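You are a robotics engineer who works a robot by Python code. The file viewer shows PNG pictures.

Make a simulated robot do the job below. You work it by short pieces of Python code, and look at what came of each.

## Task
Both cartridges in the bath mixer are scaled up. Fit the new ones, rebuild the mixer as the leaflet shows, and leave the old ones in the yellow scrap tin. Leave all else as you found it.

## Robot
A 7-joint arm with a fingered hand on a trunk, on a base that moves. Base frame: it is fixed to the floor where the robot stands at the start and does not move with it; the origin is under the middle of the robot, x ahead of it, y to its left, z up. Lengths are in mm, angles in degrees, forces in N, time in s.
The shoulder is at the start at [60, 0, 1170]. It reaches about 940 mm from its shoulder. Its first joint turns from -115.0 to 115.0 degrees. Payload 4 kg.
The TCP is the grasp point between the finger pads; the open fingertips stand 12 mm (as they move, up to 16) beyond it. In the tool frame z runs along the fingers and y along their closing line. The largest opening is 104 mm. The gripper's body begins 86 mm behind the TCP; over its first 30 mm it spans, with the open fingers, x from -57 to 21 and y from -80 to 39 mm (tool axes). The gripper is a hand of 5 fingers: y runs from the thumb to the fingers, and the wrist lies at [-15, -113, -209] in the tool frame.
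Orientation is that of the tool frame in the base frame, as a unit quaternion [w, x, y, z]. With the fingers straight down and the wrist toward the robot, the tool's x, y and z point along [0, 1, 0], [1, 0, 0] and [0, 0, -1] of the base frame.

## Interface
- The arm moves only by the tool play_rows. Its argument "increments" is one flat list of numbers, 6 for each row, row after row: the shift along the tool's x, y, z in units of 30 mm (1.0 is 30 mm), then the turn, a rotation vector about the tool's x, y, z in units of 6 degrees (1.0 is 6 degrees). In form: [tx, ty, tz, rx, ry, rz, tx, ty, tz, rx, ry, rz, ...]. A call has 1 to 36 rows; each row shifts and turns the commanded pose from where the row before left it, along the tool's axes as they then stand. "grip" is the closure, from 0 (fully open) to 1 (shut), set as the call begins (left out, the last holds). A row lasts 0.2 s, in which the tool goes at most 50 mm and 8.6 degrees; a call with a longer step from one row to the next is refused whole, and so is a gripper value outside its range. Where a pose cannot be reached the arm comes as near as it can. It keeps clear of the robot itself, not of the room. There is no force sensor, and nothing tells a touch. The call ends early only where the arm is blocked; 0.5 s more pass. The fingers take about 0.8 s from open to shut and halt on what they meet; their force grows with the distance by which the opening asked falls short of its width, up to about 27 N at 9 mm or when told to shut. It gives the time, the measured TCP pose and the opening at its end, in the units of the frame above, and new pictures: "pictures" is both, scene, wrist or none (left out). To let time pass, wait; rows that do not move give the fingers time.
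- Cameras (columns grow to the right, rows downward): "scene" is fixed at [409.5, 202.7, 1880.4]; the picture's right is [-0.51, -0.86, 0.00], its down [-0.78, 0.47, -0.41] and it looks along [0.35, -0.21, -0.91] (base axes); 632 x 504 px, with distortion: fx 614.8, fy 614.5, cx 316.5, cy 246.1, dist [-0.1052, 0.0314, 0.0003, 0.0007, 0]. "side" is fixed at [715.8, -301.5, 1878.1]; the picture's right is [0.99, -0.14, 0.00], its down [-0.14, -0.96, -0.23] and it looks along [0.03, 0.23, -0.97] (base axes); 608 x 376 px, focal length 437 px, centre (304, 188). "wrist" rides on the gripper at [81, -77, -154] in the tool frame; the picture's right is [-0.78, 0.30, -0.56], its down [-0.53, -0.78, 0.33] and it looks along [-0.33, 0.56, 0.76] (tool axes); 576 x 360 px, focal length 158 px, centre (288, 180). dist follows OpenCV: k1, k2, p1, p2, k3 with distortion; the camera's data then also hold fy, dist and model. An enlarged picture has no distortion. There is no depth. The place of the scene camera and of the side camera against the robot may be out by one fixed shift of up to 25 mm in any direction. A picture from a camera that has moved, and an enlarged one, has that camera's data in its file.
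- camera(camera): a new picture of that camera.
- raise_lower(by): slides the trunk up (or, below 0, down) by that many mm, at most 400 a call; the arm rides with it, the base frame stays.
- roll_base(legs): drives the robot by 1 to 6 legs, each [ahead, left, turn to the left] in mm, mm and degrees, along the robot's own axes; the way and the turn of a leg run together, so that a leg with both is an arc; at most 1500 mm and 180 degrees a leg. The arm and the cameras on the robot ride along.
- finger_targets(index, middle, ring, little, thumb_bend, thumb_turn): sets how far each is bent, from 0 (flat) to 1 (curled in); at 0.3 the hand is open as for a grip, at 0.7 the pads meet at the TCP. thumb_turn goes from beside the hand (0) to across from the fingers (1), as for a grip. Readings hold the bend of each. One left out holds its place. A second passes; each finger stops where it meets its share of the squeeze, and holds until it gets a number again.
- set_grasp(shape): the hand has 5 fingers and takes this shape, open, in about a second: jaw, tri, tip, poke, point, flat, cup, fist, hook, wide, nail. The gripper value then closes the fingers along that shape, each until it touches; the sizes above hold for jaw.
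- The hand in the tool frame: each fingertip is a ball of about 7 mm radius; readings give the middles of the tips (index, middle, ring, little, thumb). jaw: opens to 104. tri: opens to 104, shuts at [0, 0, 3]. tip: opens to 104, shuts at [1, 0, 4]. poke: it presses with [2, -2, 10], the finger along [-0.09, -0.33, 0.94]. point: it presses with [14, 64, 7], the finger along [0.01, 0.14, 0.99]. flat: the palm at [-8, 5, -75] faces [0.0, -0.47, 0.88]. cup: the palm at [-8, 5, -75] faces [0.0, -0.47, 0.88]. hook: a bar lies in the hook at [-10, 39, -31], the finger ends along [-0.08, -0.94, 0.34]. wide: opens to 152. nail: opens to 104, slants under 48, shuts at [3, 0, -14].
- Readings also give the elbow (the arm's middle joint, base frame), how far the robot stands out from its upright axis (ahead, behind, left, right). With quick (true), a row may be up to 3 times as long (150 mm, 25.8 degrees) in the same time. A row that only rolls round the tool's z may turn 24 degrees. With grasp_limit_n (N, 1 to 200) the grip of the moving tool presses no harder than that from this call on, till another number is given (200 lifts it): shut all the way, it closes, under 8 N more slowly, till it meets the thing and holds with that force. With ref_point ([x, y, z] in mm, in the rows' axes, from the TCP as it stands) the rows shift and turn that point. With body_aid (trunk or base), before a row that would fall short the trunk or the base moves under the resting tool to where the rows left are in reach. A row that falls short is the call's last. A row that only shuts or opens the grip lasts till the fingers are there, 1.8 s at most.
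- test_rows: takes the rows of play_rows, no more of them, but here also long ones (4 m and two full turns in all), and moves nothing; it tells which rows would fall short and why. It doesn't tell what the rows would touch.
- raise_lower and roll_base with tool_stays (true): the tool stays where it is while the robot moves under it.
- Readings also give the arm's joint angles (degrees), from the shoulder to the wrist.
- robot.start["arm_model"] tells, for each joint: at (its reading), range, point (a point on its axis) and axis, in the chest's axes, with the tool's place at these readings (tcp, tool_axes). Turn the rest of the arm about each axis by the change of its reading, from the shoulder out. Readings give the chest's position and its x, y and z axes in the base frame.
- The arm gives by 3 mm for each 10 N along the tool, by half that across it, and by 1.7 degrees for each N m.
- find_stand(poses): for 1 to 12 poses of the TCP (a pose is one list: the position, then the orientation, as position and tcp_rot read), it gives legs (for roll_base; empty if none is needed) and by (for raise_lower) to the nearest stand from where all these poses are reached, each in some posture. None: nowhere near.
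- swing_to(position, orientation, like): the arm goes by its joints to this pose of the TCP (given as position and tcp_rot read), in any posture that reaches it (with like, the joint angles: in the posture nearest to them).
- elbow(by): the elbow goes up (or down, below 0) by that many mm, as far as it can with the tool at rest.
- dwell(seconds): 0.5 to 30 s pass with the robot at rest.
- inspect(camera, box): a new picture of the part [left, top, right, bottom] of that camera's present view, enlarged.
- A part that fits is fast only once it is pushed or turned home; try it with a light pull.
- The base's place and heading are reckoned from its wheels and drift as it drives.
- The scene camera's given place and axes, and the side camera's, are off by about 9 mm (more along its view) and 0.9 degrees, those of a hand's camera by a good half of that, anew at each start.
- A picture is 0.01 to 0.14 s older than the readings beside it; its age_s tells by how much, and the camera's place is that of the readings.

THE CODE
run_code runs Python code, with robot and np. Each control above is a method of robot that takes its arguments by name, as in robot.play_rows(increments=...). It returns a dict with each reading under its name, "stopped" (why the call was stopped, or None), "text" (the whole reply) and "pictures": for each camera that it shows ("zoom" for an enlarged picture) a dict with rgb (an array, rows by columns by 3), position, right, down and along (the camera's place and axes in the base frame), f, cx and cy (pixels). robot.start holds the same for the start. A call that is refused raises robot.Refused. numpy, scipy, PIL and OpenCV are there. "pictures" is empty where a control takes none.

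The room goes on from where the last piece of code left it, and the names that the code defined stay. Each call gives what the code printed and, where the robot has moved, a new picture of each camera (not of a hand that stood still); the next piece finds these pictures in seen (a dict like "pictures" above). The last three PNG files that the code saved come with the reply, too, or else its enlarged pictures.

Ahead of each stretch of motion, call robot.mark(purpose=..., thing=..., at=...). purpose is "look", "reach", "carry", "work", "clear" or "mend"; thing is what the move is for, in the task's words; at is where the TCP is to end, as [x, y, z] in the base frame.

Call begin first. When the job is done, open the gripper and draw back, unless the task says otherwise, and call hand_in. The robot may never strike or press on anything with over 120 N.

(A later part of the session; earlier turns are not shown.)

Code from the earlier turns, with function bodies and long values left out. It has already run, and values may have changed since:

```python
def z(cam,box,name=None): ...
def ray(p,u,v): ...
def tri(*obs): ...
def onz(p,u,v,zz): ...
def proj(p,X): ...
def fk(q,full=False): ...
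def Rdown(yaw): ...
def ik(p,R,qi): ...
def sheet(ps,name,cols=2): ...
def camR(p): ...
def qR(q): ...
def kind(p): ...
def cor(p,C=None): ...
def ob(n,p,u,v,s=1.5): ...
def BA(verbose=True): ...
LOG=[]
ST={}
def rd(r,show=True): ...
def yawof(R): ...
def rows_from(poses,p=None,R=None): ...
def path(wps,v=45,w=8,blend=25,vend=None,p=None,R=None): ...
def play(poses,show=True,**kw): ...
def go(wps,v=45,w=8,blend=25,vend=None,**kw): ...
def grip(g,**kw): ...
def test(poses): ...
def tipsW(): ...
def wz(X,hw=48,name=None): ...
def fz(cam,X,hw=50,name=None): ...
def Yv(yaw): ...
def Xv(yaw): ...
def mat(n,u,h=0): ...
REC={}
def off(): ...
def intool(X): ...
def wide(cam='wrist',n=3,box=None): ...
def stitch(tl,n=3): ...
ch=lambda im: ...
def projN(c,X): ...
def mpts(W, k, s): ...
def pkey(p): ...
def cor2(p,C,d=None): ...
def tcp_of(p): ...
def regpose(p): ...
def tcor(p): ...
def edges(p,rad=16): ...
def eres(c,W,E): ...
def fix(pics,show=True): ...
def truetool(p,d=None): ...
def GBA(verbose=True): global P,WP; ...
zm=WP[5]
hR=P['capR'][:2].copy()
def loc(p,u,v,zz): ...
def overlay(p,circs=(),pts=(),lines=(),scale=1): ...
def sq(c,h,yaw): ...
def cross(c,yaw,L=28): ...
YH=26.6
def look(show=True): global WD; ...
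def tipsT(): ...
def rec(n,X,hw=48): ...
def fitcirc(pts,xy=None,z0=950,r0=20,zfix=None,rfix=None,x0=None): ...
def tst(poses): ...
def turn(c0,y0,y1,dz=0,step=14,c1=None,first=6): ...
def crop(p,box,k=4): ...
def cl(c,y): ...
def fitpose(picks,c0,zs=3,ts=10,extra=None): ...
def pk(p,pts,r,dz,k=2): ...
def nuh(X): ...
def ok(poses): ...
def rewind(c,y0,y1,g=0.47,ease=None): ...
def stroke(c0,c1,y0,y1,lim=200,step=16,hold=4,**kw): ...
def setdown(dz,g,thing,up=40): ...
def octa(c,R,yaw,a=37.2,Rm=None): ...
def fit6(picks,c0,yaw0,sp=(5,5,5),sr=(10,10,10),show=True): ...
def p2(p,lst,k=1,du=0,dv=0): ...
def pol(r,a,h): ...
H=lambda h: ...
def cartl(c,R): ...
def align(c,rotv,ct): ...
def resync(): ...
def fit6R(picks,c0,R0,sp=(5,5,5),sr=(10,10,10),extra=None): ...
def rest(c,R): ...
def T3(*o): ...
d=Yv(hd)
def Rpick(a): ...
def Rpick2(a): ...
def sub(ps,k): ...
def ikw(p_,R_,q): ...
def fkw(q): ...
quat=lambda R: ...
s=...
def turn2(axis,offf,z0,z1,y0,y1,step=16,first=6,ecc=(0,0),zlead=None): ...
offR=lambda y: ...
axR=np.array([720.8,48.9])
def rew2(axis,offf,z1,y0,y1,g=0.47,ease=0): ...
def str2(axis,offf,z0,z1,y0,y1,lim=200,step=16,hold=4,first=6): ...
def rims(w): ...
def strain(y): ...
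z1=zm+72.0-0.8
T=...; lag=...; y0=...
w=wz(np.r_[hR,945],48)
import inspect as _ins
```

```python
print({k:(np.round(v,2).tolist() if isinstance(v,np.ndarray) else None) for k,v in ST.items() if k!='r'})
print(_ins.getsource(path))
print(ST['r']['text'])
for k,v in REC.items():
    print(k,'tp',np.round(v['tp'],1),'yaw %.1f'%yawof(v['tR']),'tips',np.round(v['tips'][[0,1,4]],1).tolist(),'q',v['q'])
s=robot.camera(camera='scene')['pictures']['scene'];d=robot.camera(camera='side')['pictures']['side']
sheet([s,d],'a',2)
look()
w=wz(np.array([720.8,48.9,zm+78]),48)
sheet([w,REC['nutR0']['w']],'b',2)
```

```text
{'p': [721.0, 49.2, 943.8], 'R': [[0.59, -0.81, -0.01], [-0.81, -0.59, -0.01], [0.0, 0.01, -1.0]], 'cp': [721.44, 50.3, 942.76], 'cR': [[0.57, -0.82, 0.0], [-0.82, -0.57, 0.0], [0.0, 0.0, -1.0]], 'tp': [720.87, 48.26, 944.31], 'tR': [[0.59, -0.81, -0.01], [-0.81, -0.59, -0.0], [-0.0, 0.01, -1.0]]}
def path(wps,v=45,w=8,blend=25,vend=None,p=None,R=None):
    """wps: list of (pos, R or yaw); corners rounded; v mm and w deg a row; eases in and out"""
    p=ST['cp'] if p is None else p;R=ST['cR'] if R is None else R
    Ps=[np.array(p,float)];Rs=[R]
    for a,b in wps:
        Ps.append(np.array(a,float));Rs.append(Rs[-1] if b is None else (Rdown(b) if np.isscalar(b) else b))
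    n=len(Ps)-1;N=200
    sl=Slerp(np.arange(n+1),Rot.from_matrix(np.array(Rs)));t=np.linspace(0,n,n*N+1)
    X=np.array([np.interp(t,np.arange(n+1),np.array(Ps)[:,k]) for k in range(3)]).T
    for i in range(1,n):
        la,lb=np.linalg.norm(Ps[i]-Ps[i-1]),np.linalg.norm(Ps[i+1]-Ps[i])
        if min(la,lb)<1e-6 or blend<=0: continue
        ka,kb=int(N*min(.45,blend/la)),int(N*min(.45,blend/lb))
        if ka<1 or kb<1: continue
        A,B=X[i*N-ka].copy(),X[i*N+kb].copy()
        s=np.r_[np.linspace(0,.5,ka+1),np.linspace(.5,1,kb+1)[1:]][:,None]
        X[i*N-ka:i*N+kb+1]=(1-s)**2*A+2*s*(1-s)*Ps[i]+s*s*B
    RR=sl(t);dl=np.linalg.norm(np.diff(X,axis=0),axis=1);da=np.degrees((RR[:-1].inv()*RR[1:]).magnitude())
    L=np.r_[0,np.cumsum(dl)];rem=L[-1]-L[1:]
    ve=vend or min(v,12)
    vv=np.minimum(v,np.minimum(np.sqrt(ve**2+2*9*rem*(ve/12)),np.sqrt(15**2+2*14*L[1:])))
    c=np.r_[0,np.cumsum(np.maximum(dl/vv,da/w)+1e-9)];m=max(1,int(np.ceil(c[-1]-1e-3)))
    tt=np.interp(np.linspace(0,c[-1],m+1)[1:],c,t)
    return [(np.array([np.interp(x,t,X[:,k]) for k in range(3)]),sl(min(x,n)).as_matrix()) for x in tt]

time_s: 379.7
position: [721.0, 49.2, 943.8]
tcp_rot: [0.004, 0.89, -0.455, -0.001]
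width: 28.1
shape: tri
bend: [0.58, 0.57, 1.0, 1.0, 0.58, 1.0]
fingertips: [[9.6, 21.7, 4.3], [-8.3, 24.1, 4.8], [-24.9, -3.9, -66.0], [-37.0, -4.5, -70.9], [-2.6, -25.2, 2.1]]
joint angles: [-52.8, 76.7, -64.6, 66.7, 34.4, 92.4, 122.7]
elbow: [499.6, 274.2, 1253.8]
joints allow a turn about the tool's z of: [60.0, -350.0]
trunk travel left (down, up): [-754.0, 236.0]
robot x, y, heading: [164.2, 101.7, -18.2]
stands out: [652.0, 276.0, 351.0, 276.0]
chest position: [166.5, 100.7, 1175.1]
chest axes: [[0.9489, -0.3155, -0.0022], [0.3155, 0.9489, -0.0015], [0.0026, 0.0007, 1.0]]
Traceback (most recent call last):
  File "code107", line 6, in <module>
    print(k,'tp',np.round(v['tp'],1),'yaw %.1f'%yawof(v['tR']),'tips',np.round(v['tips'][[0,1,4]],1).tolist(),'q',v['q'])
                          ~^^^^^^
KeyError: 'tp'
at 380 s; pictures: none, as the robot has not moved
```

```python
for k,v in REC.items():
    if 'tp' in v: print(k,'tp',np.round(v['tp'],1),'yaw %.1f'%yawof(v['tR']),'tips',np.round(v['tips'][[0,1,4]],1).tolist(),'q',v.get('q'))
    else: print(k,{a:(np.round(b,1).tolist() if isinstance(b,np.ndarray) else type(b)) for a,b in v.items()})
s=robot.camera(camera='scene')['pictures']['scene'];d=robot.camera(camera='side')['pictures']['side']
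sheet([s,d],'a',2)
look()
w=wz(np.array([720.8,48.9,zm+78]),48)
sheet([w,REC['nutR0']['w']],'b',2)
```

```text
capR {'cp': [719.5, 49.2, 994.1], 'cR': [[-0.4, 0.9, 0.0], [0.9, 0.4, 0.0], [0.0, 0.0, -1.0]], 'p': [717.3, 49.1, 993.7], 'tips': [[8.0, 16.1, 4.3], [-9.5, 15.7, 3.5], [-25.4, -6.7, -62.1], [-36.6, -7.9, -67.0], [0.0, -10.5, 3.0]], 'w': <class 'dict'>, 'put': [681.1, 263.0, 885.0], 'putp': [681.5, 264.3, 885.8], 'wput': <class 'dict'>}
capB {'cp': [674.6, -92.6, 993.7], 'cR': [[-0.4, 0.9, 0.0], [0.9, 0.4, 0.0], [0.0, 0.0, -1.0]], 'p': [670.9, -91.3, 992.5], 'R': [[-0.4, 0.9, -0.0], [0.9, 0.4, 0.0], [0.0, 0.0, -1.0]], 'tips': [[8.8, 14.1, 3.8], [-8.9, 16.6, 4.0], [-25.2, -7.0, -59.1], [-35.9, -7.5, -64.3], [2.1, -12.4, 2.3]], 'w': <class 'dict'>, 'q': <class 'list'>, 'wup': <class 'dict'>, 'put': [514.3, -245.3, 885.7], 'putp': [511.9, -245.2, 884.8], 'wput': <class 'dict'>}
hanB tp [673.3 -94.6 976.9] yaw 26.8 tips [[2.0, 15.8, 5.1], [-9.5, -2.3, -53.4], [-0.1, -17.9, 3.0]] q [52.0, 47.2, 49.2, 104.2, -2.1, 22.2, -62.6]
hanB_up tp [ 673.2  -94.9 1014.7] yaw 26.8 tips [[-0.9, 16.2, 3.9], [-8.8, -2.1, -57.5], [-0.1, -17.9, 3.0]] q [53.7, 42.6, 51.8, 103.6, -0.5, 26.7, -61.2]
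hanB_put tp [ 599.5 -275.6  886.5] yaw 26.8 tips [[-0.9, 16.2, 3.9], [-8.8, -2.1, -57.5], [0.9, -18.8, 2.8]] q [67.3, 66.6, 46.4, 86.2, -7.8, 35.9, -83.6]
hanR tp [719.   48.5 977.8] yaw 26.8 tips [[0.5, 17.8, 3.6], [-8.3, -3.2, -55.1], [-0.4, -16.0, 2.0]] q [26.8, 41.3, 40.9, 107.4, -1.5, 10.9, -44.0]
hanR_up tp [ 719.8   47.8 1015.6] yaw 26.8 tips [[0.5, 17.8, 3.6], [-7.9, -1.6, -59.9], [-0.4, -16.0, 2.0]] q [28.7, 36.6, 43.4, 106.5, -0.1, 16.0, -42.9]
hanR_put tp [767.4 234.5 885.1] yaw 26.9 tips [[0.5, 17.8, 3.6], [-7.9, -1.6, -59.9], [-0.4, -16.0, 2.0]] q [-17.4, 52.1, 16.2, 96.7, -0.6, -2.8, -21.1]
shrR tp [721.1  47.9 949.8] yaw 26.8 tips [[10.1, 27.7, 4.9], [-8.2, 27.2, 3.0], [0.5, -29.6, 2.7]] q [25.2, 45.0, 38.8, 107.0, -1.1, 7.7, -46.2]
shrR_up tp [ 721.1   48.2 1021.4] yaw 26.9 tips [[10.3, 27.3, 3.5], [-8.6, 27.0, 3.8], [0.5, -29.6, 2.7]] q [28.4, 35.8, 43.0, 106.1, 1.4, 17.0, -43.8]
shrR_put tp [654.8 181.7 895.4] yaw 26.8 tips [[10.3, 27.3, 3.5], [-7.5, 26.3, 3.7], [0.5, -29.6, 2.7]] q [-1.6, 44.0, 26.2, 120.7, 3.2, -15.1, -32.7]
shrB tp [674.3 -93.3 948.9] yaw 26.9 tips [[9.2, 26.4, 4.4], [-9.1, 27.0, 4.3], [-0.3, -32.5, 2.1]] q [51.4, 51.5, 48.6, 104.2, -7.2, 19.1, -60.3]
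shrB_up tp [ 672.9  -94.  1024. ] yaw 26.8 tips [[9.2, 26.4, 4.4], [-9.6, 25.8, 3.8], [0.4, -30.9, 1.8]] q [55.3, 42.6, 54.4, 103.4, -3.7, 27.9, -57.9]
shrB_put tp [ 544.7 -160.6  893.3] yaw 26.8 tips [[9.2, 26.4, 4.4], [-9.0, 25.4, 6.2], [-1.6, -31.3, 3.6]] q [74.7, 58.7, 49.9, 113.0, -11.3, 19.4, -78.0]
nutB0 tp [673.2 -93.3 943.4] yaw -139.9 tips [[9.3, 22.3, 4.3], [-8.6, 22.7, 4.1], [0.1, -26.0, 3.0]] q [-47.7, 82.0, -77.9, 80.1, 42.8, 82.2, 97.2]
nutB_up tp [ 673.1  -95.  1013.1] yaw 129.5 tips [[9.0, 22.8, 4.0], [-8.7, 22.8, 3.6], [-0.4, -26.1, 3.7]] q [36.3, 71.0, 67.1, 64.2, -32.8, 101.4, -126.5]
nutB_put tp [ 628.1 -189.5  886.8] yaw 26.3 tips [[8.5, 21.0, 4.2], [-8.7, 22.8, 3.6], [-0.4, -26.1, 3.7]] q [64.1, 66.0, 50.1, 97.0, -18.0, 24.5, -68.1]
oldB tp [673.7 -94.5 959.5] yaw 26.4 tips [[8.9, 11.9, 3.9], [-8.9, 16.5, 4.1], [-0.3, -18.8, 3.2]] q [53.5, 52.4, 51.6, 104.2, -13.4, 20.2, -54.4]
oldB_up tp [ 672.7  -94.5 1004. ] yaw 26.4 tips [[8.9, 11.9, 3.9], [-8.3, 11.5, 2.9], [0.2, -15.4, 1.8]] q [56.1, 47.3, 55.6, 104.0, -11.1, 25.2, -53.2]
nutR0 {'w': <class 'dict'>}
nutR_up tp [ 721.4   48.  1014.9] yaw 164.0 tips [[9.6, 22.1, 4.2], [-9.2, 23.3, 3.8], [-0.2, -24.3, 2.4]] q [-27.2, 59.8, -29.2, 57.0, -153.6, -105.9, -1.2]
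nutR_put tp [741.2 150.6 889.3] yaw 26.0 tips [[9.6, 22.1, 4.2], [-9.2, 23.3, 3.8], [-0.2, -24.3, 2.4]] q [-43.3, 53.2, -30.7, 104.1, -67.7, -34.2, 63.2]
oldR tp [720.6  49.2 960.1] yaw 26.0 tips [[9.2, 15.3, 3.3], [-9.4, 15.3, 3.5], [0.3, -18.3, 3.7]] q [-32.9, 42.7, -35.4, 107.3, -86.6, -41.5, 68.2]
oldR_up tp [ 721.1   48.6 1008.8] yaw 26.0 tips [[8.7, 12.5, 3.6], [-9.3, 11.9, 3.5], [0.6, -15.5, 3.4]] q [-35.6, 36.6, -38.9, 106.7, -96.4, -42.5, 77.8]
fix [ 0.97 -0.16 -0.82 -0.05  0.06  0.15] sd [0.19 0.25 0.3  0.04 0.09 0.08] n [11  0 83  3  1  9 23 19] med 0.17541788036025022
true [720.87  48.24 944.3 ] cmd-true [ 0.57  2.06 -1.54] yaw -143.83 tilt [-0.28  0.43]
at 380 s; pictures: a.png, b.png
```

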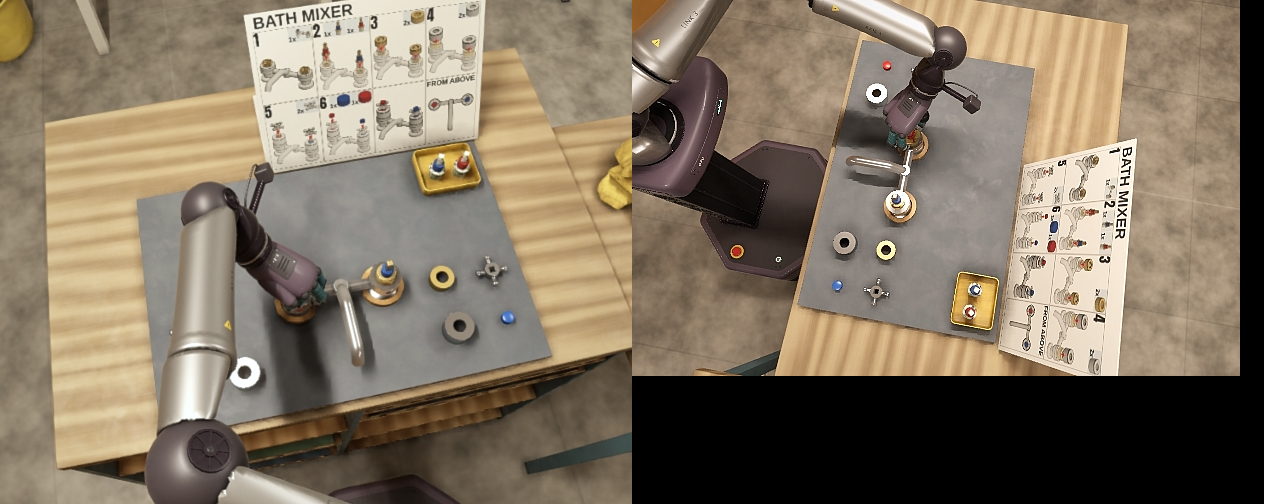

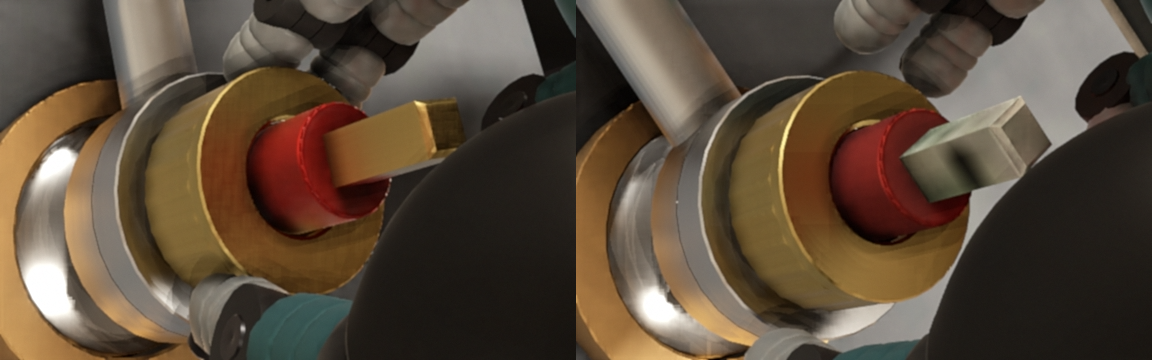

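```python
robot.mark(purpose='work',thing='red side brass nut',at=[720.8,48.9,944.3])
w0=w
z0=ST['cp'][2]
ps=turn2(axR,offR,z0,z0,-145,-163,step=9,first=5);ok(ps)
play(ps)
strain(-163)
look()
w=wz(np.array([720.8,48.9,zm+78]),48)
sheet([w0,w],'b',2)
```

```text
t 380.7 stop None p [721.4  48.8 943.3] yaw -161.6 tilt [-0.44  0.18] w 27.8 cmd [721.33  50.3  942.76]
  tips [[9.6, 21.7, 4.3], [-8.5, 23.2, 4.5], [-24.9, -3.9, -66.0], [-37.0, -4.5, -70.9], [-2.9, -24.8, 3.1]] bend [0.58, 0.58, 1.0, 1.0, 0.58, 1.0]
  q [-47.3, 77.5, -63.4, 61.2, 39.8, 100.9, 137.2] elbow [518.6, 248.0, 1251.7] chest [166.4, 100.3, 1175.2]
  yaw -163 lag 1.4 tip x [ 9.6 -8.5 -2.9] y [ 21.7  23.2 -24.8]
fix [-0.12  0.61  1.1   0.03  0.1   0.06] sd [0.19 0.23 0.23 0.05 0.11 0.09] n [ 1  0 52 47  0  9 23 20] med 0.15427622356655668
true [721.28  47.88 943.67] cmd-true [ 0.05  2.42 -0.9 ] yaw -161.36 tilt [-0.33  0.21]
at 381 s; pictures: scene, wrist, side, b.png
```

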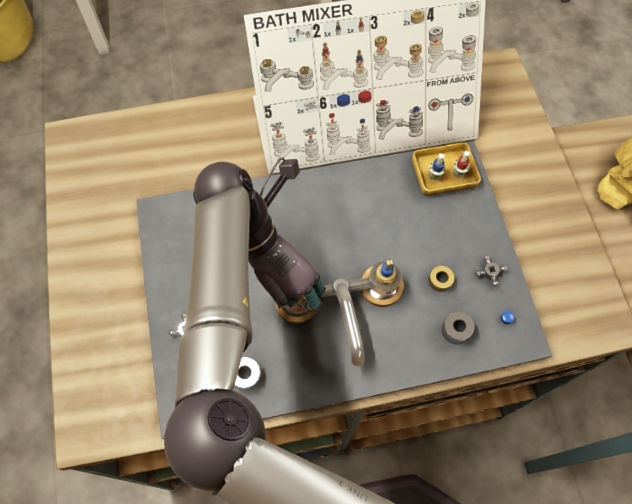

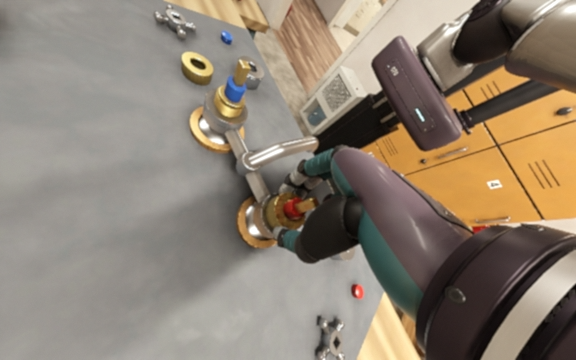

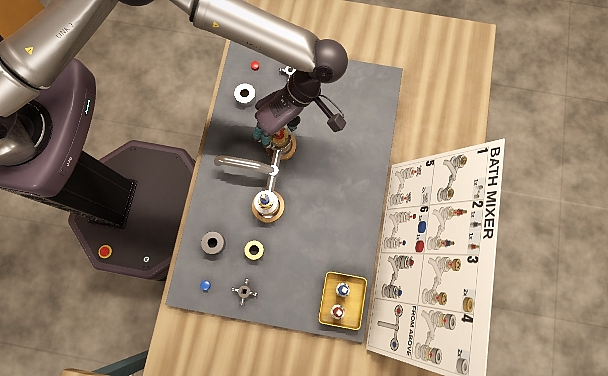

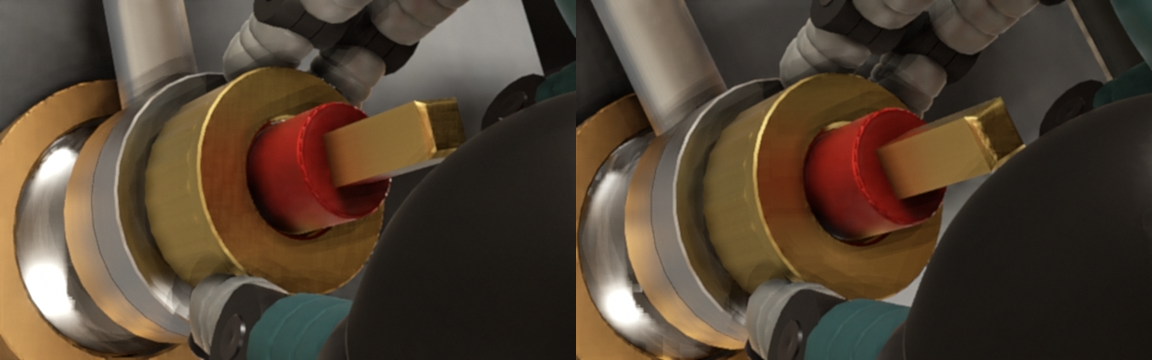

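```python
nB=np.array([630,-188,zm+18.6])
a=fz('scene',nB,28);b=fz('side',nB,22)
a2=fz('scene',np.array([672.9,-93.9,zm+90]),34);b2=fz('side',np.array([672.9,-93.9,zm+90]),26)
sheet([overlay(a,[(nB,20.8)],[nB]),overlay(b,[(nB,20.8)],[nB]),overlay(a2,[(np.array([672.9,-93.9,zm+92]),10.2)],lines=sq([672.9,-93.9,zm+115.5],4.5,-18.3)),overlay(b2,[(np.array([672.9,-93.9,zm+92]),10.2)],lines=sq([672.9,-93.9,zm+115.5],4.5,-18.3))],'a',2)
print(a['rgb'].shape,b['rgb'].shape)
```

```text
(504, 632, 3) (376, 608, 3)
at 381 s; pictures: a.png
```

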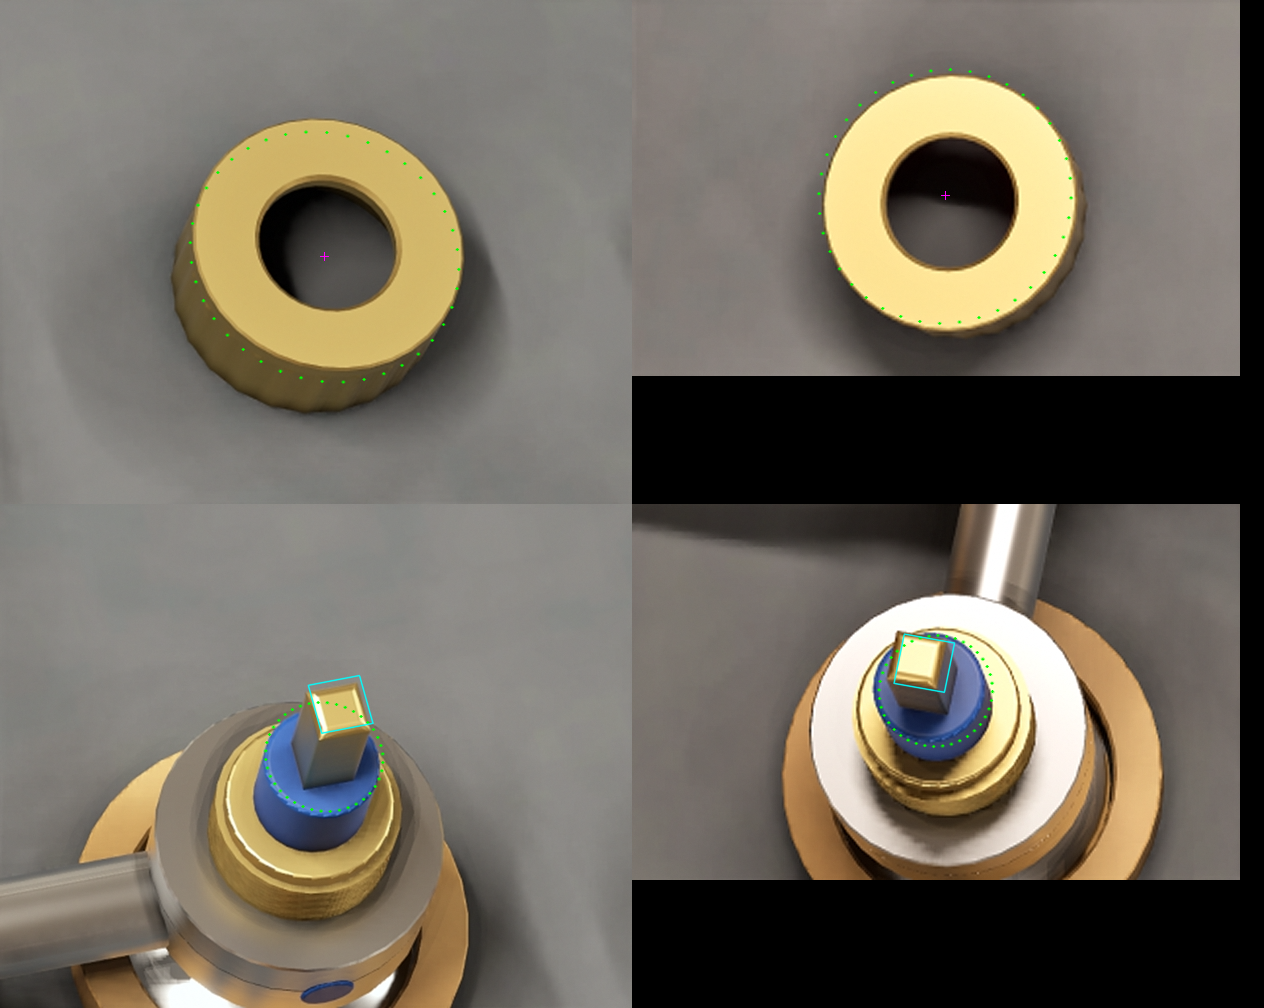

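```python
p1=loc(a,328,243,zm+18.6);p2_=loc(b,319,202,zm+18.6);print(p1,p2_)
nB=(p1+p2_)/2
def tst(wps):
    ps=[];p=ST['cp'];y=yawof(ST['cR'])
    for q_,y1 in wps:
        n=max(1,int(np.ceil(abs(y1-y)/60)))
        for k in range(1,n+1): ps.append((p+(np.array(q_)-p)*k/n,Rdown(y+(y1-y)*k/n)))
        p,y=np.array(q_,float),y1
    print(len(ps),robot.test_rows(increments=rows_from(ps))['text'])
c=ST['cp']
tst([(c+[0,0,65],-163),([nB[0],nB[1],1010],10),([nB[0],nB[1],zm+13],26.6),([nB[0],nB[1],1015],40),([673,-94,1015],90),([673,-94,946],90),([673,-94,944],-165)])
```

```text
[ 631.41 -189.73  890.76] [ 630.92 -189.23  890.76]
13 every row is in reach
fingertips at the last pose, as now bent (base frame): [[654.0, -109.0, 940.0], [648.0, -91.0, 940.0], [670.0, -68.0, 1010.0], [668.0, -56.0, 1015.0], [696.0, -85.0, 941.0]]
at 381 s; pictures: scene, wrist, side
```

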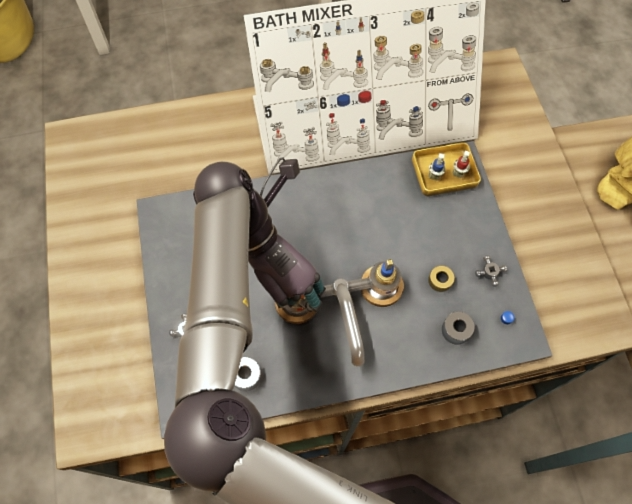

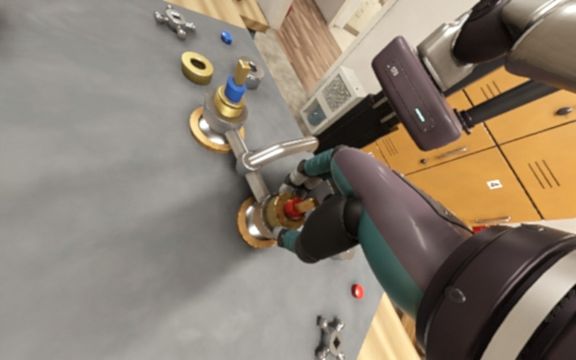

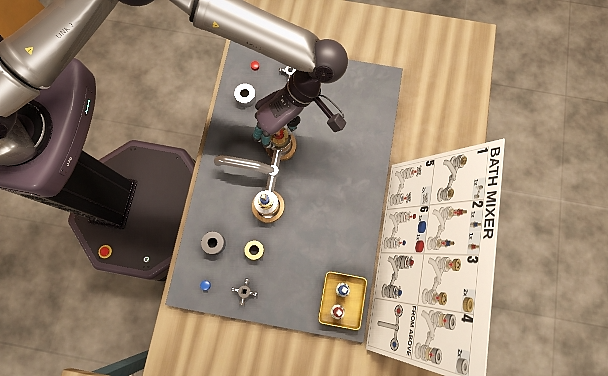

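```python
mid=np.array([696.8,-22.4,zm])
dirn=-Yv(-18.3)
a=fz('scene',mid+dirn*50+[0,0,80],70);b=fz('side',mid+dirn*50+[0,0,80],60)
pts=[mid+dirn*s+[0,0,h] for s in (0,25,50,75,100,125) for h in (60,80,100,120,140)]
ww=robot.camera(camera='wrist')['pictures']['wrist']
w=wz(mid+dirn*50+[0,0,80],80)
sheet([overlay(a,pts=pts),overlay(b,pts=pts),overlay(w,pts=pts)],'a',2)
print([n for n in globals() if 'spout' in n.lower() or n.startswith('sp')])
print([ (round(l['time_s']),np.round(l['position']).tolist()) for l in LOG if l['position'][2]>1005][:60])
```

```text
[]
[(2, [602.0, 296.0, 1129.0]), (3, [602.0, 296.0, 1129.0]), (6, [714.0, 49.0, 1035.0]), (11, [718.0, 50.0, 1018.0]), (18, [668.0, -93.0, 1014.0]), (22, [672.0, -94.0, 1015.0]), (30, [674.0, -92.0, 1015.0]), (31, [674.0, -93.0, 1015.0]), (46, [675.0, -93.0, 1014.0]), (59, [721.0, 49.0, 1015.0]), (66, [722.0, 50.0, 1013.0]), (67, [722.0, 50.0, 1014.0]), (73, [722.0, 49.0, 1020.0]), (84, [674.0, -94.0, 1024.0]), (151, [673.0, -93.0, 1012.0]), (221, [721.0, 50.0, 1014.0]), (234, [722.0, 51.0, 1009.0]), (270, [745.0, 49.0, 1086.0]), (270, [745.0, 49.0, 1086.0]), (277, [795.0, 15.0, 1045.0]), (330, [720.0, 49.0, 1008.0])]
at 381 s; pictures: a.png
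```

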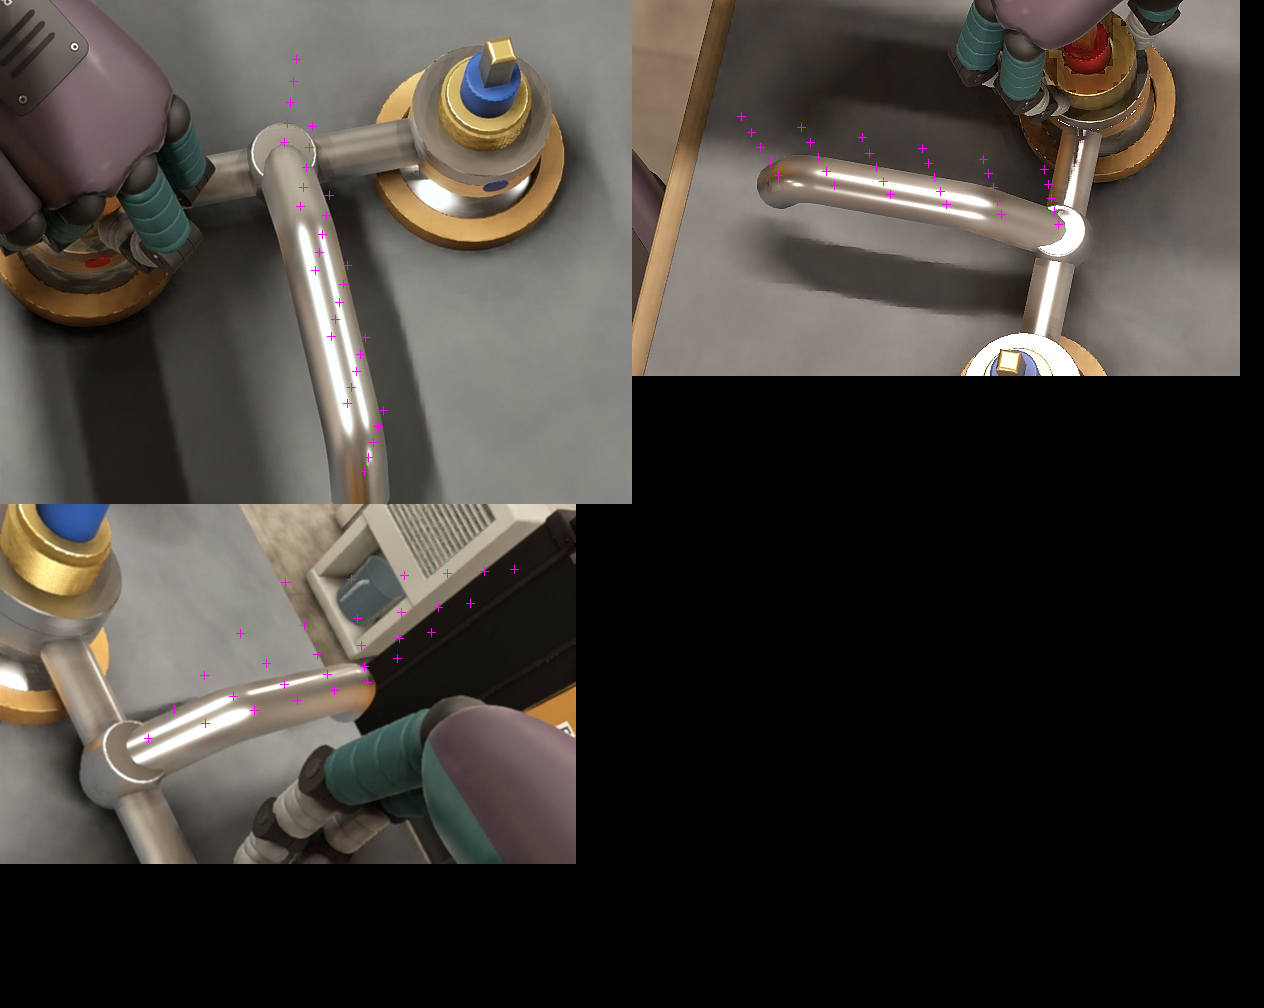

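```python
robot.mark(purpose='clear',thing='red side brass nut',at=[721,50,1015])
c=ST['cp'].copy()
play([(c,Rdown(-162))]*3,grip=0.42,show=False)
robot.mark(purpose='reach',thing='blue side brass nut',at=[nB[0],nB[1],zm+13])
off=np.array([2.0,1.5,-1.0])
tgt=np.array([nB[0],nB[1],zm+42])+off
ps=path([([c[0],c[1],1018],-150),([676,-70,1020],-70),([tgt[0]+4,tgt[1]+6,1012],0),(tgt,YH)],v=40,w=8.3,blend=25)
print(len(ps));ok(ps)
play(ps)
look()
w=wz(nB,48)
sheet([overlay(w,[(nB,20.8)],[nB]+list(tipsT()[[0,1,4]]))],'a',1)
```

```text
25
t 388.4 stop None p [ 632.1 -188.8  913.9] yaw 26.8 tilt [-0.2   0.12] w 59.5 cmd [ 633.16 -187.98  913.16]
  tips [[9.1, 36.7, 3.5], [-8.6, 35.9, 3.8], [-25.2, -7.2, -55.5], [-36.1, -8.0, -62.0], [-0.4, -37.3, 3.0]] bend [0.47, 0.47, 0.95, 0.96, 0.48, 1.0]
  q [60.9, 59.1, 46.0, 97.1, -4.1, 26.6, -77.1] elbow [278.8, -215.4, 1350.0] chest [165.3, 99.8, 1174.7]
fix [-1.41 -1.3  -0.23 -0.12  0.   -0.05] sd [0.12 0.24 0.15 0.06 0.05 0.02] n [69 62 69 20 12  7 14 23] med 0.09753521709176934
true [ 631.02 -191.44  914.17] cmd-true [ 2.15  3.46 -1.  ] yaw 27.02 tilt [-0.22  0.04]
at 388 s; pictures: scene, wrist, side, a.png
```

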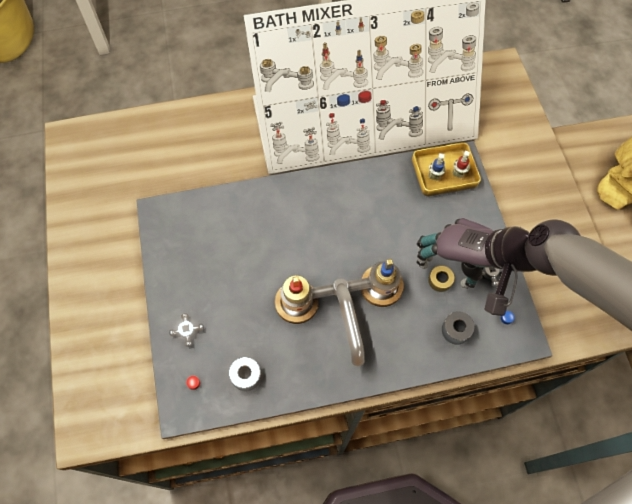

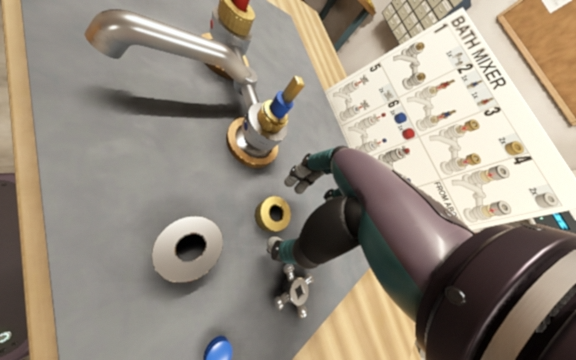

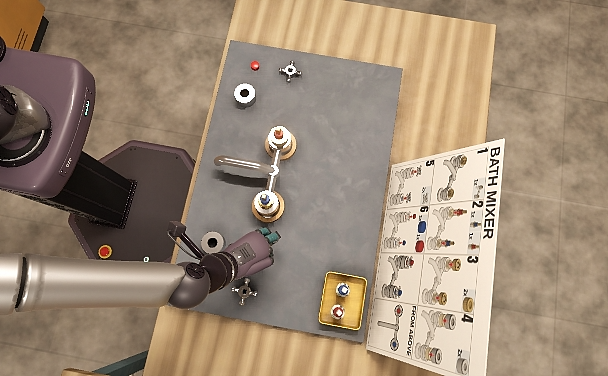

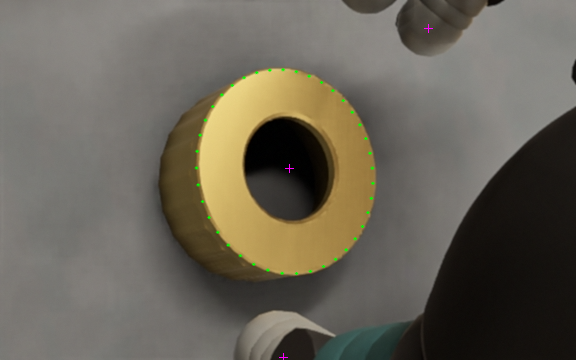

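```python
off=ST['cp']-ST['tp']
g=np.array([nB[0],nB[1],zm+14.3])+Yv(YH)*0.6+off
go([(g,YH)],v=16,show=False)
play([(ST['cp'],ST['cR'])]*4,grip=1.0,grasp_limit_n=20)
robot.mark(purpose='carry',thing='blue side brass nut',at=[672.9,-93.9,zm+77])
c=ST['cp'].copy()
ps=path([(c+[0,0,25],YH),([c[0]+6,c[1]+14,1014],45),([672.9+off[0],-93.9+off[1],1013],85)],v=32,w=8,blend=22)
ok(ps);play(ps)
look()
cN=ST['tp']+[0,0,4.3]
w=wz(cN-[0,0,15],48)
o=overlay(w,[(cN,20.8),(np.array([672.9,-93.9,zm+92]),10.2)],lines=sq([672.9,-93.9,zm+115.5],4.5,-18.3),scale=2)
sheet([o],'a',1)
```

```text
t 391.6 stop None p [ 633.  -184.7  886. ] yaw 26.8 tilt [-0.2   0.12] w 32.0 cmd [ 633.85 -185.75  885.46]
  tips [[9.1, 18.8, 3.5], [-9.0, 21.6, 3.8], [-25.0, -6.8, -62.0], [-35.9, -6.5, -68.5], [0.4, -28.2, 2.9]] bend [0.6, 0.59, 1.0, 1.0, 0.55, 1.0]
  q [59.8, 62.5, 44.6, 96.9, -5.1, 23.6, -78.0] elbow [283.3, -224.3, 1334.1] chest [165.4, 99.9, 1174.7]
t 394.2 stop None p [ 676.1  -88.5 1014.1] yaw 84.8 tilt [0.12 0.11] w 30.6 cmd [ 675.05  -90.44 1013.  ]
  tips [[7.9, 19.3, 4.4], [-9.0, 21.6, 3.8], [-24.7, -4.6, -65.3], [-36.5, -4.2, -71.2], [0.4, -28.2, 2.9]] bend [0.61, 0.59, 1.0, 1.0, 0.55, 1.0]
  q [46.0, 60.4, 58.3, 78.7, -13.0, 71.5, -99.9] elbow [351.8, -194.0, 1346.8] chest [164.9, 99.9, 1174.3]
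fix [-1.71  0.01 -0.02  0.01  0.14 -0.03] sd [0.41 0.28 0.5  0.08 0.12 0.04] n [135   0   0  84   5   6   2  23] med 0.08606391793104465
true [ 675.24  -89.39 1014.04] cmd-true [-0.19 -1.05 -1.04] yaw 85.04 tilt [-0.02  0.01]
at 394 s; pictures: scene, wrist, side, a.png
```

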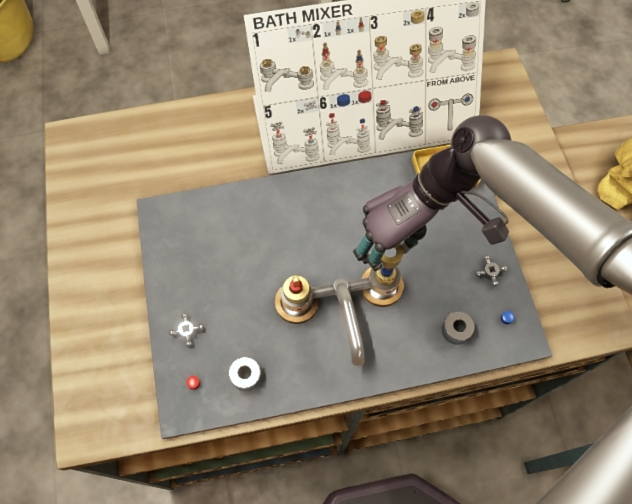

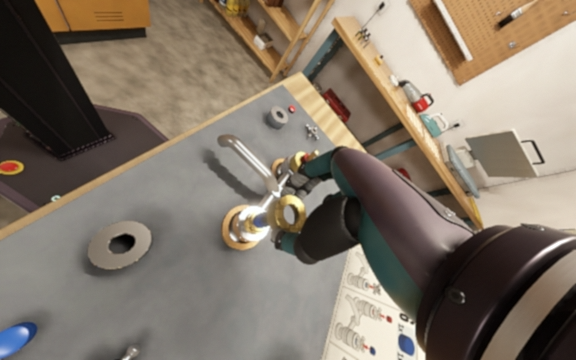

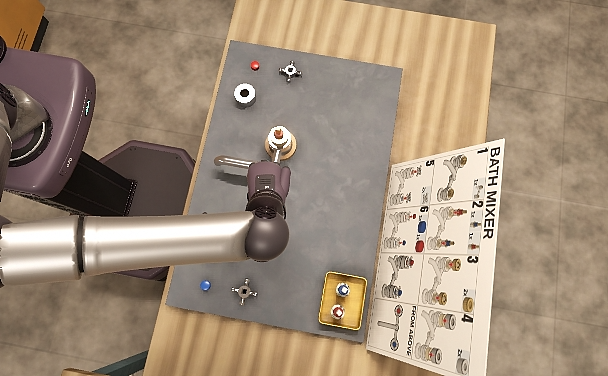

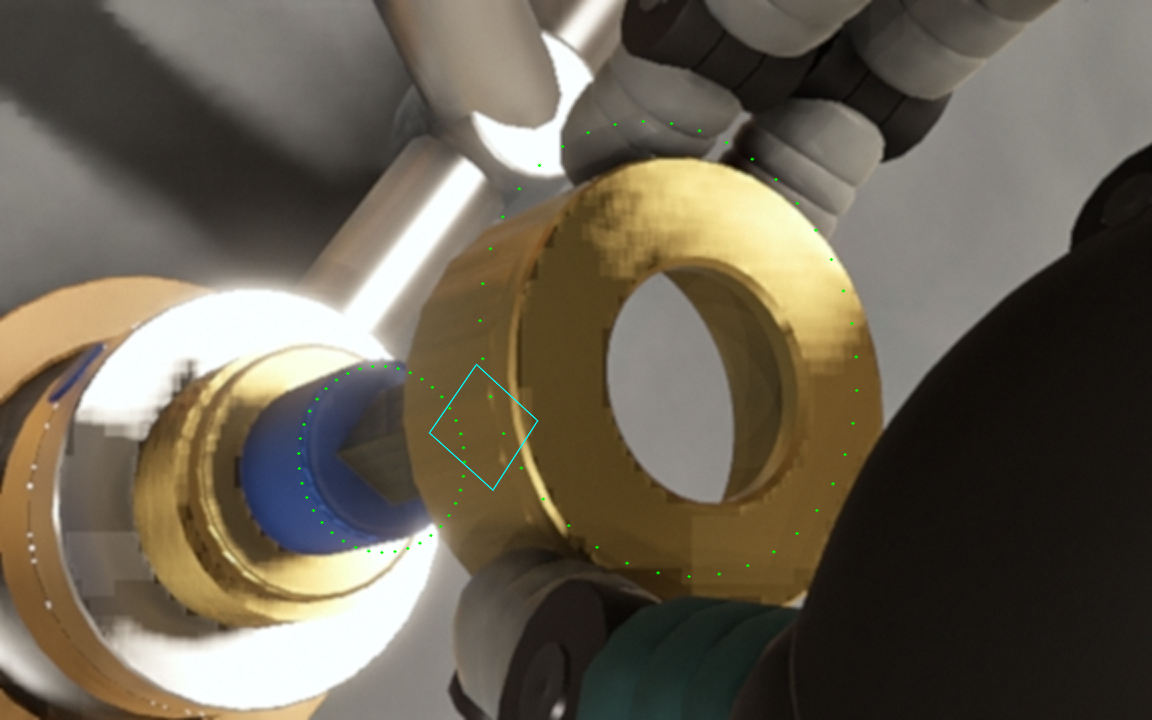

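```python
outer=[(670,158),(760,177),(830,245),(875,350),(883,410),(511,350),(514,410),(533,470),(563,530),(552,225),(522,285),(600,176)]
inner=[(680,256),(740,275),(785,325),(806,390),(800,450),(606,370),(614,315),(640,280),(618,440),(650,482),(700,505)]
cN,RN=fitpose(pk(w,outer,20.7,0)+pk(w,inner,11.2,0),ST['tp']+[0,-3,4.5],zs=3)
print(fitcirc([(w,u/2,v/2) for u,v in [(308,460),(315,415),(340,378),(320,505),(345,535)]],zfix=zm+92,rfix=10.2,x0=[672.9,-93.9]))
print(fitcirc([(w,u/2,v/2) for u,v in [(240,470),(250,420),(275,395),(252,515),(280,545)]],zfix=zm+73.7,rfix=10.2,x0=[672.9,-93.9]))
print(fitcirc([(w,u/2,v/2) for u,v in [(250,289),(180,298),(120,340),(70,430),(56,520),(70,600),(130,670),(220,706),(300,706),(380,665),(330,308)]],zfix=zm+54.7,rfix=25.5,x0=[672.9,-93.9]))
sheet([overlay(w,[(cN,20.7,RN),(cN,11.2,RN),(cN-RN[:,2]*18.6,20.7,RN)],scale=2)],'a',1)
```

```text
centre [ 677.27  -93.22 1021.65] h 149.5 in tool [-2.36 -3.64 -7.61] tilt [0.16 1.66] axis in tool (deg) [-1.65 -0.04] sd [0.61 0.51 1.1  0.75 0.7 ] res [-0.14  0.37  0.14 -0.07 -0.02 -0.    0.04 -0.23 -0.1  -0.09  0.    0.14
  0.24 -0.35 -0.35  0.05  0.36 -0.11  0.11 -0.08  0.32  0.15 -0.23]
(10.2, 92.0, array([673.79, -93.31]), array([-0.14, -0.08,  0.19,  0.01,  0.15]))
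(10.2, 73.7, array([673.01, -92.49]), array([-0.13,  0.17, -0.06, -0.03,  0.07]))
(25.5, 54.7, array([673.12, -93.34]), array([ 0.66,  1.15,  0.68, -0.24,  0.02,  0.79,  0.29, -0.02,  0.87,
        1.8 ,  0.78]))
at 394 s; pictures: a.png
```

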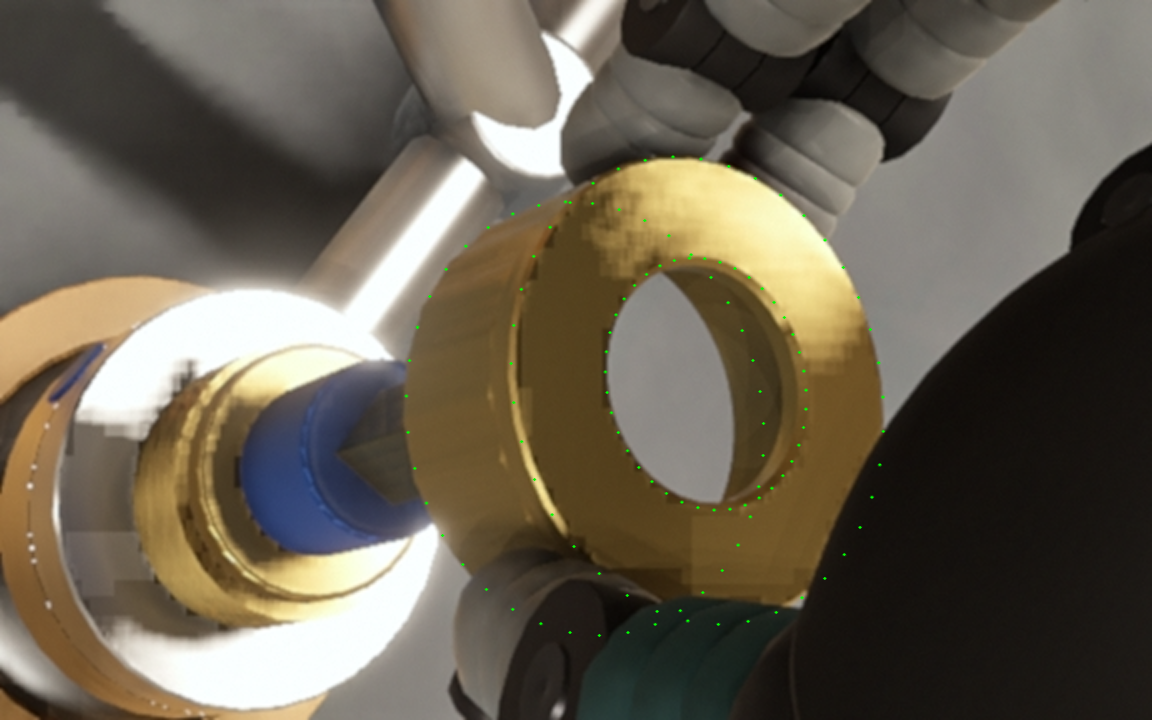

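```python
a=fz('scene',cN-[0,0,25],30)
sheet([overlay(a,[(cN,20.7,RN),(cN,11.2,RN),(cN-RN[:,2]*18.6,20.7,RN),(np.array([672.9,-93.9,zm+92]),10.2),(np.array([672.9,-93.9,zm+73.7]),10.2)],scale=2)],'a',1)
```

```text
at 394 s; pictures: a.png
```

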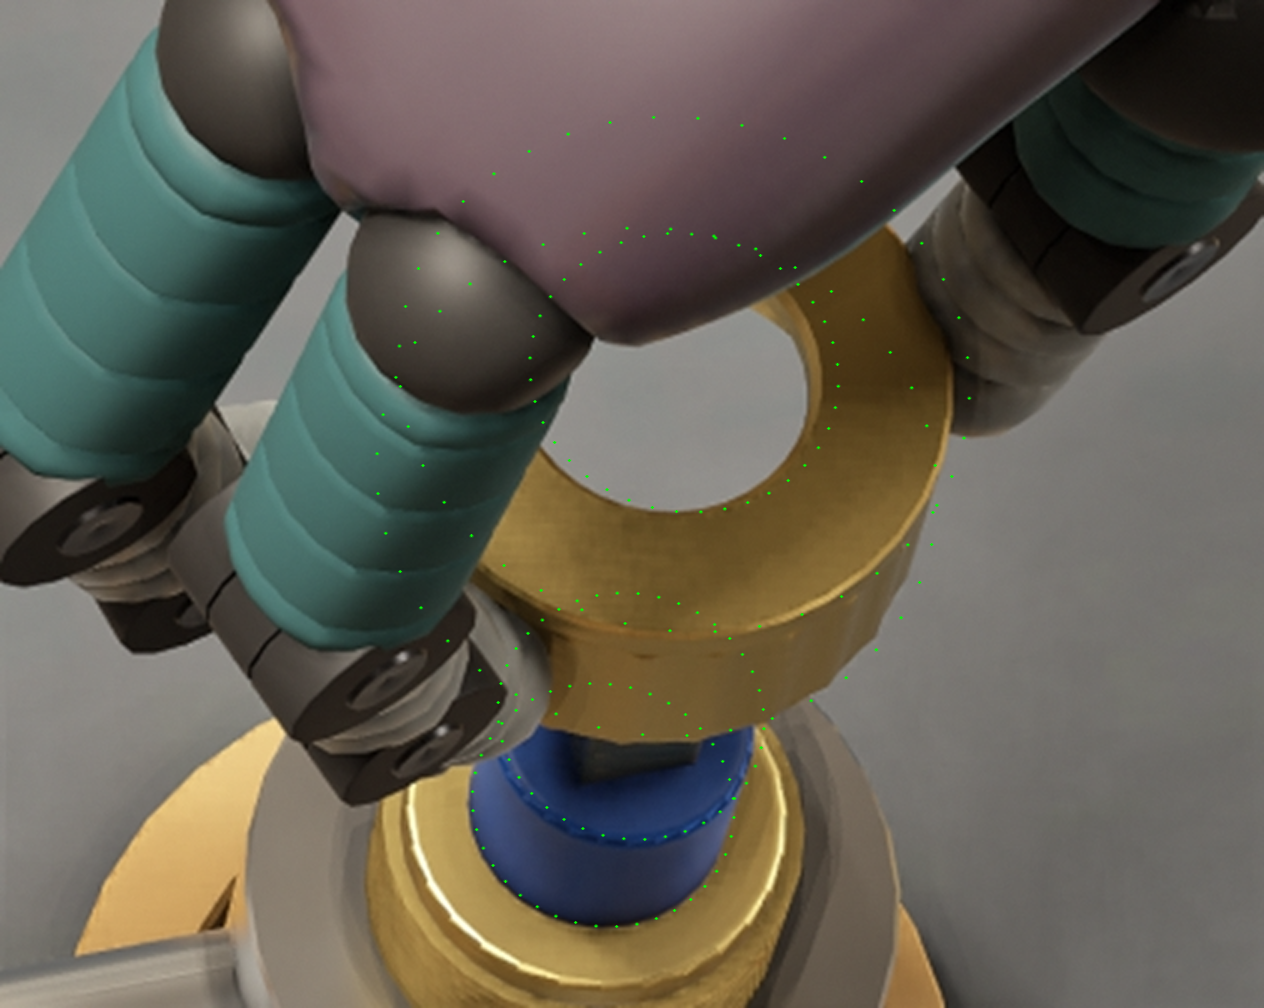

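```python
so=[(895,235),(930,295),(950,370),(948,440),(920,520),(860,585),(780,624),(690,637),(600,629),(520,598)]
si=[(800,305),(822,380),(545,453),(600,497),(670,513),(740,500)]
cN,RN=fitpose(pk(w,outer,20.7,0)+pk(w,inner,11.2,0)+pk(a,so,20.7,0)+pk(a,si,11.2,0),ST['tp']+[0,-3,4.5],zs=3)
```

```text
centre [ 677.99  -92.55 1020.28] h 148.1 in tool [-3.01 -2.91 -6.24] tilt [0.23 0.57] axis in tool (deg) [-0.58 -0.19] sd [0.09 0.06 0.13 0.47 0.41] res [-0.04  0.46  0.14 -0.13 -0.06 -0.11 -0.03 -0.23 -0.01 -0.15 -0.11  0.17
  0.22 -0.34 -0.35  0.08  0.48 -0.22 -0.01 -0.16  0.32  0.27 -0.01 -0.1
 -0.17 -0.13  0.01  0.33  0.37  0.18 -0.01  0.25  0.45  0.23 -0.01 -0.05
 -0.09 -0.27 -0.26]
at 394 s; pictures: none, as the robot has not moved
```

```python
axB=np.array([672.9,-93.9]);eN=ST['tR'].T@(cN-ST['tp'])
cp,cR=align(cN,[0,0,0],[axB[0],axB[1],zm+99])
go([(np.r_[cp[:2],ST['cp'][2]-10],None),(cp,None)],v=14,blend=6,vend=7)
look()
c1=ST['tp']+ST['tR']@eN;print(c1,c1[2]-zm)
w=wz(c1-[0,0,12],48);a=fz('scene',c1-[0,0,8],26)
C=[(c1,20.7),(c1,11.2),(np.r_[axB,zm+92],10.2)]
sheet([overlay(w,C,lines=sq([672.9,-93.9,zm+115.5],4.5,-18.3)),overlay(a,C,lines=sq([672.9,-93.9,zm+115.5],4.5,-18.3))],'a',2)
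```

```text
t 395.7 stop None p [670.5 -90.  964.3] yaw 85.1 tilt [0.01 0.23] w 30.6 cmd [669.96 -91.79 963.88]
  tips [[7.9, 19.3, 4.4], [-9.0, 21.6, 3.8], [-24.7, -4.6, -65.3], [-36.5, -4.2, -71.2], [0.4, -28.2, 2.9]] bend [0.61, 0.59, 1.0, 1.0, 0.55, 1.0]
  q [46.3, 65.1, 56.7, 80.1, -16.1, 67.4, -101.5] elbow [355.2, -206.4, 1322.1] chest [164.9, 99.8, 1173.9]
fix [-0.11 -0.11  0.18  0.12  0.02 -0.01] sd [0.29 0.25 0.44 0.07 0.1  0.04] n [131   0   0  73   5   4   0  23] med 0.087649584557417
true [669.19 -91.93 964.77] cmd-true [ 0.77  0.14 -0.89] yaw 85.18 tilt [0.02 0.08]
[671.96 -95.09 971.  ] 98.83751632363612
at 396 s; pictures: scene, wrist, side, a.png
```

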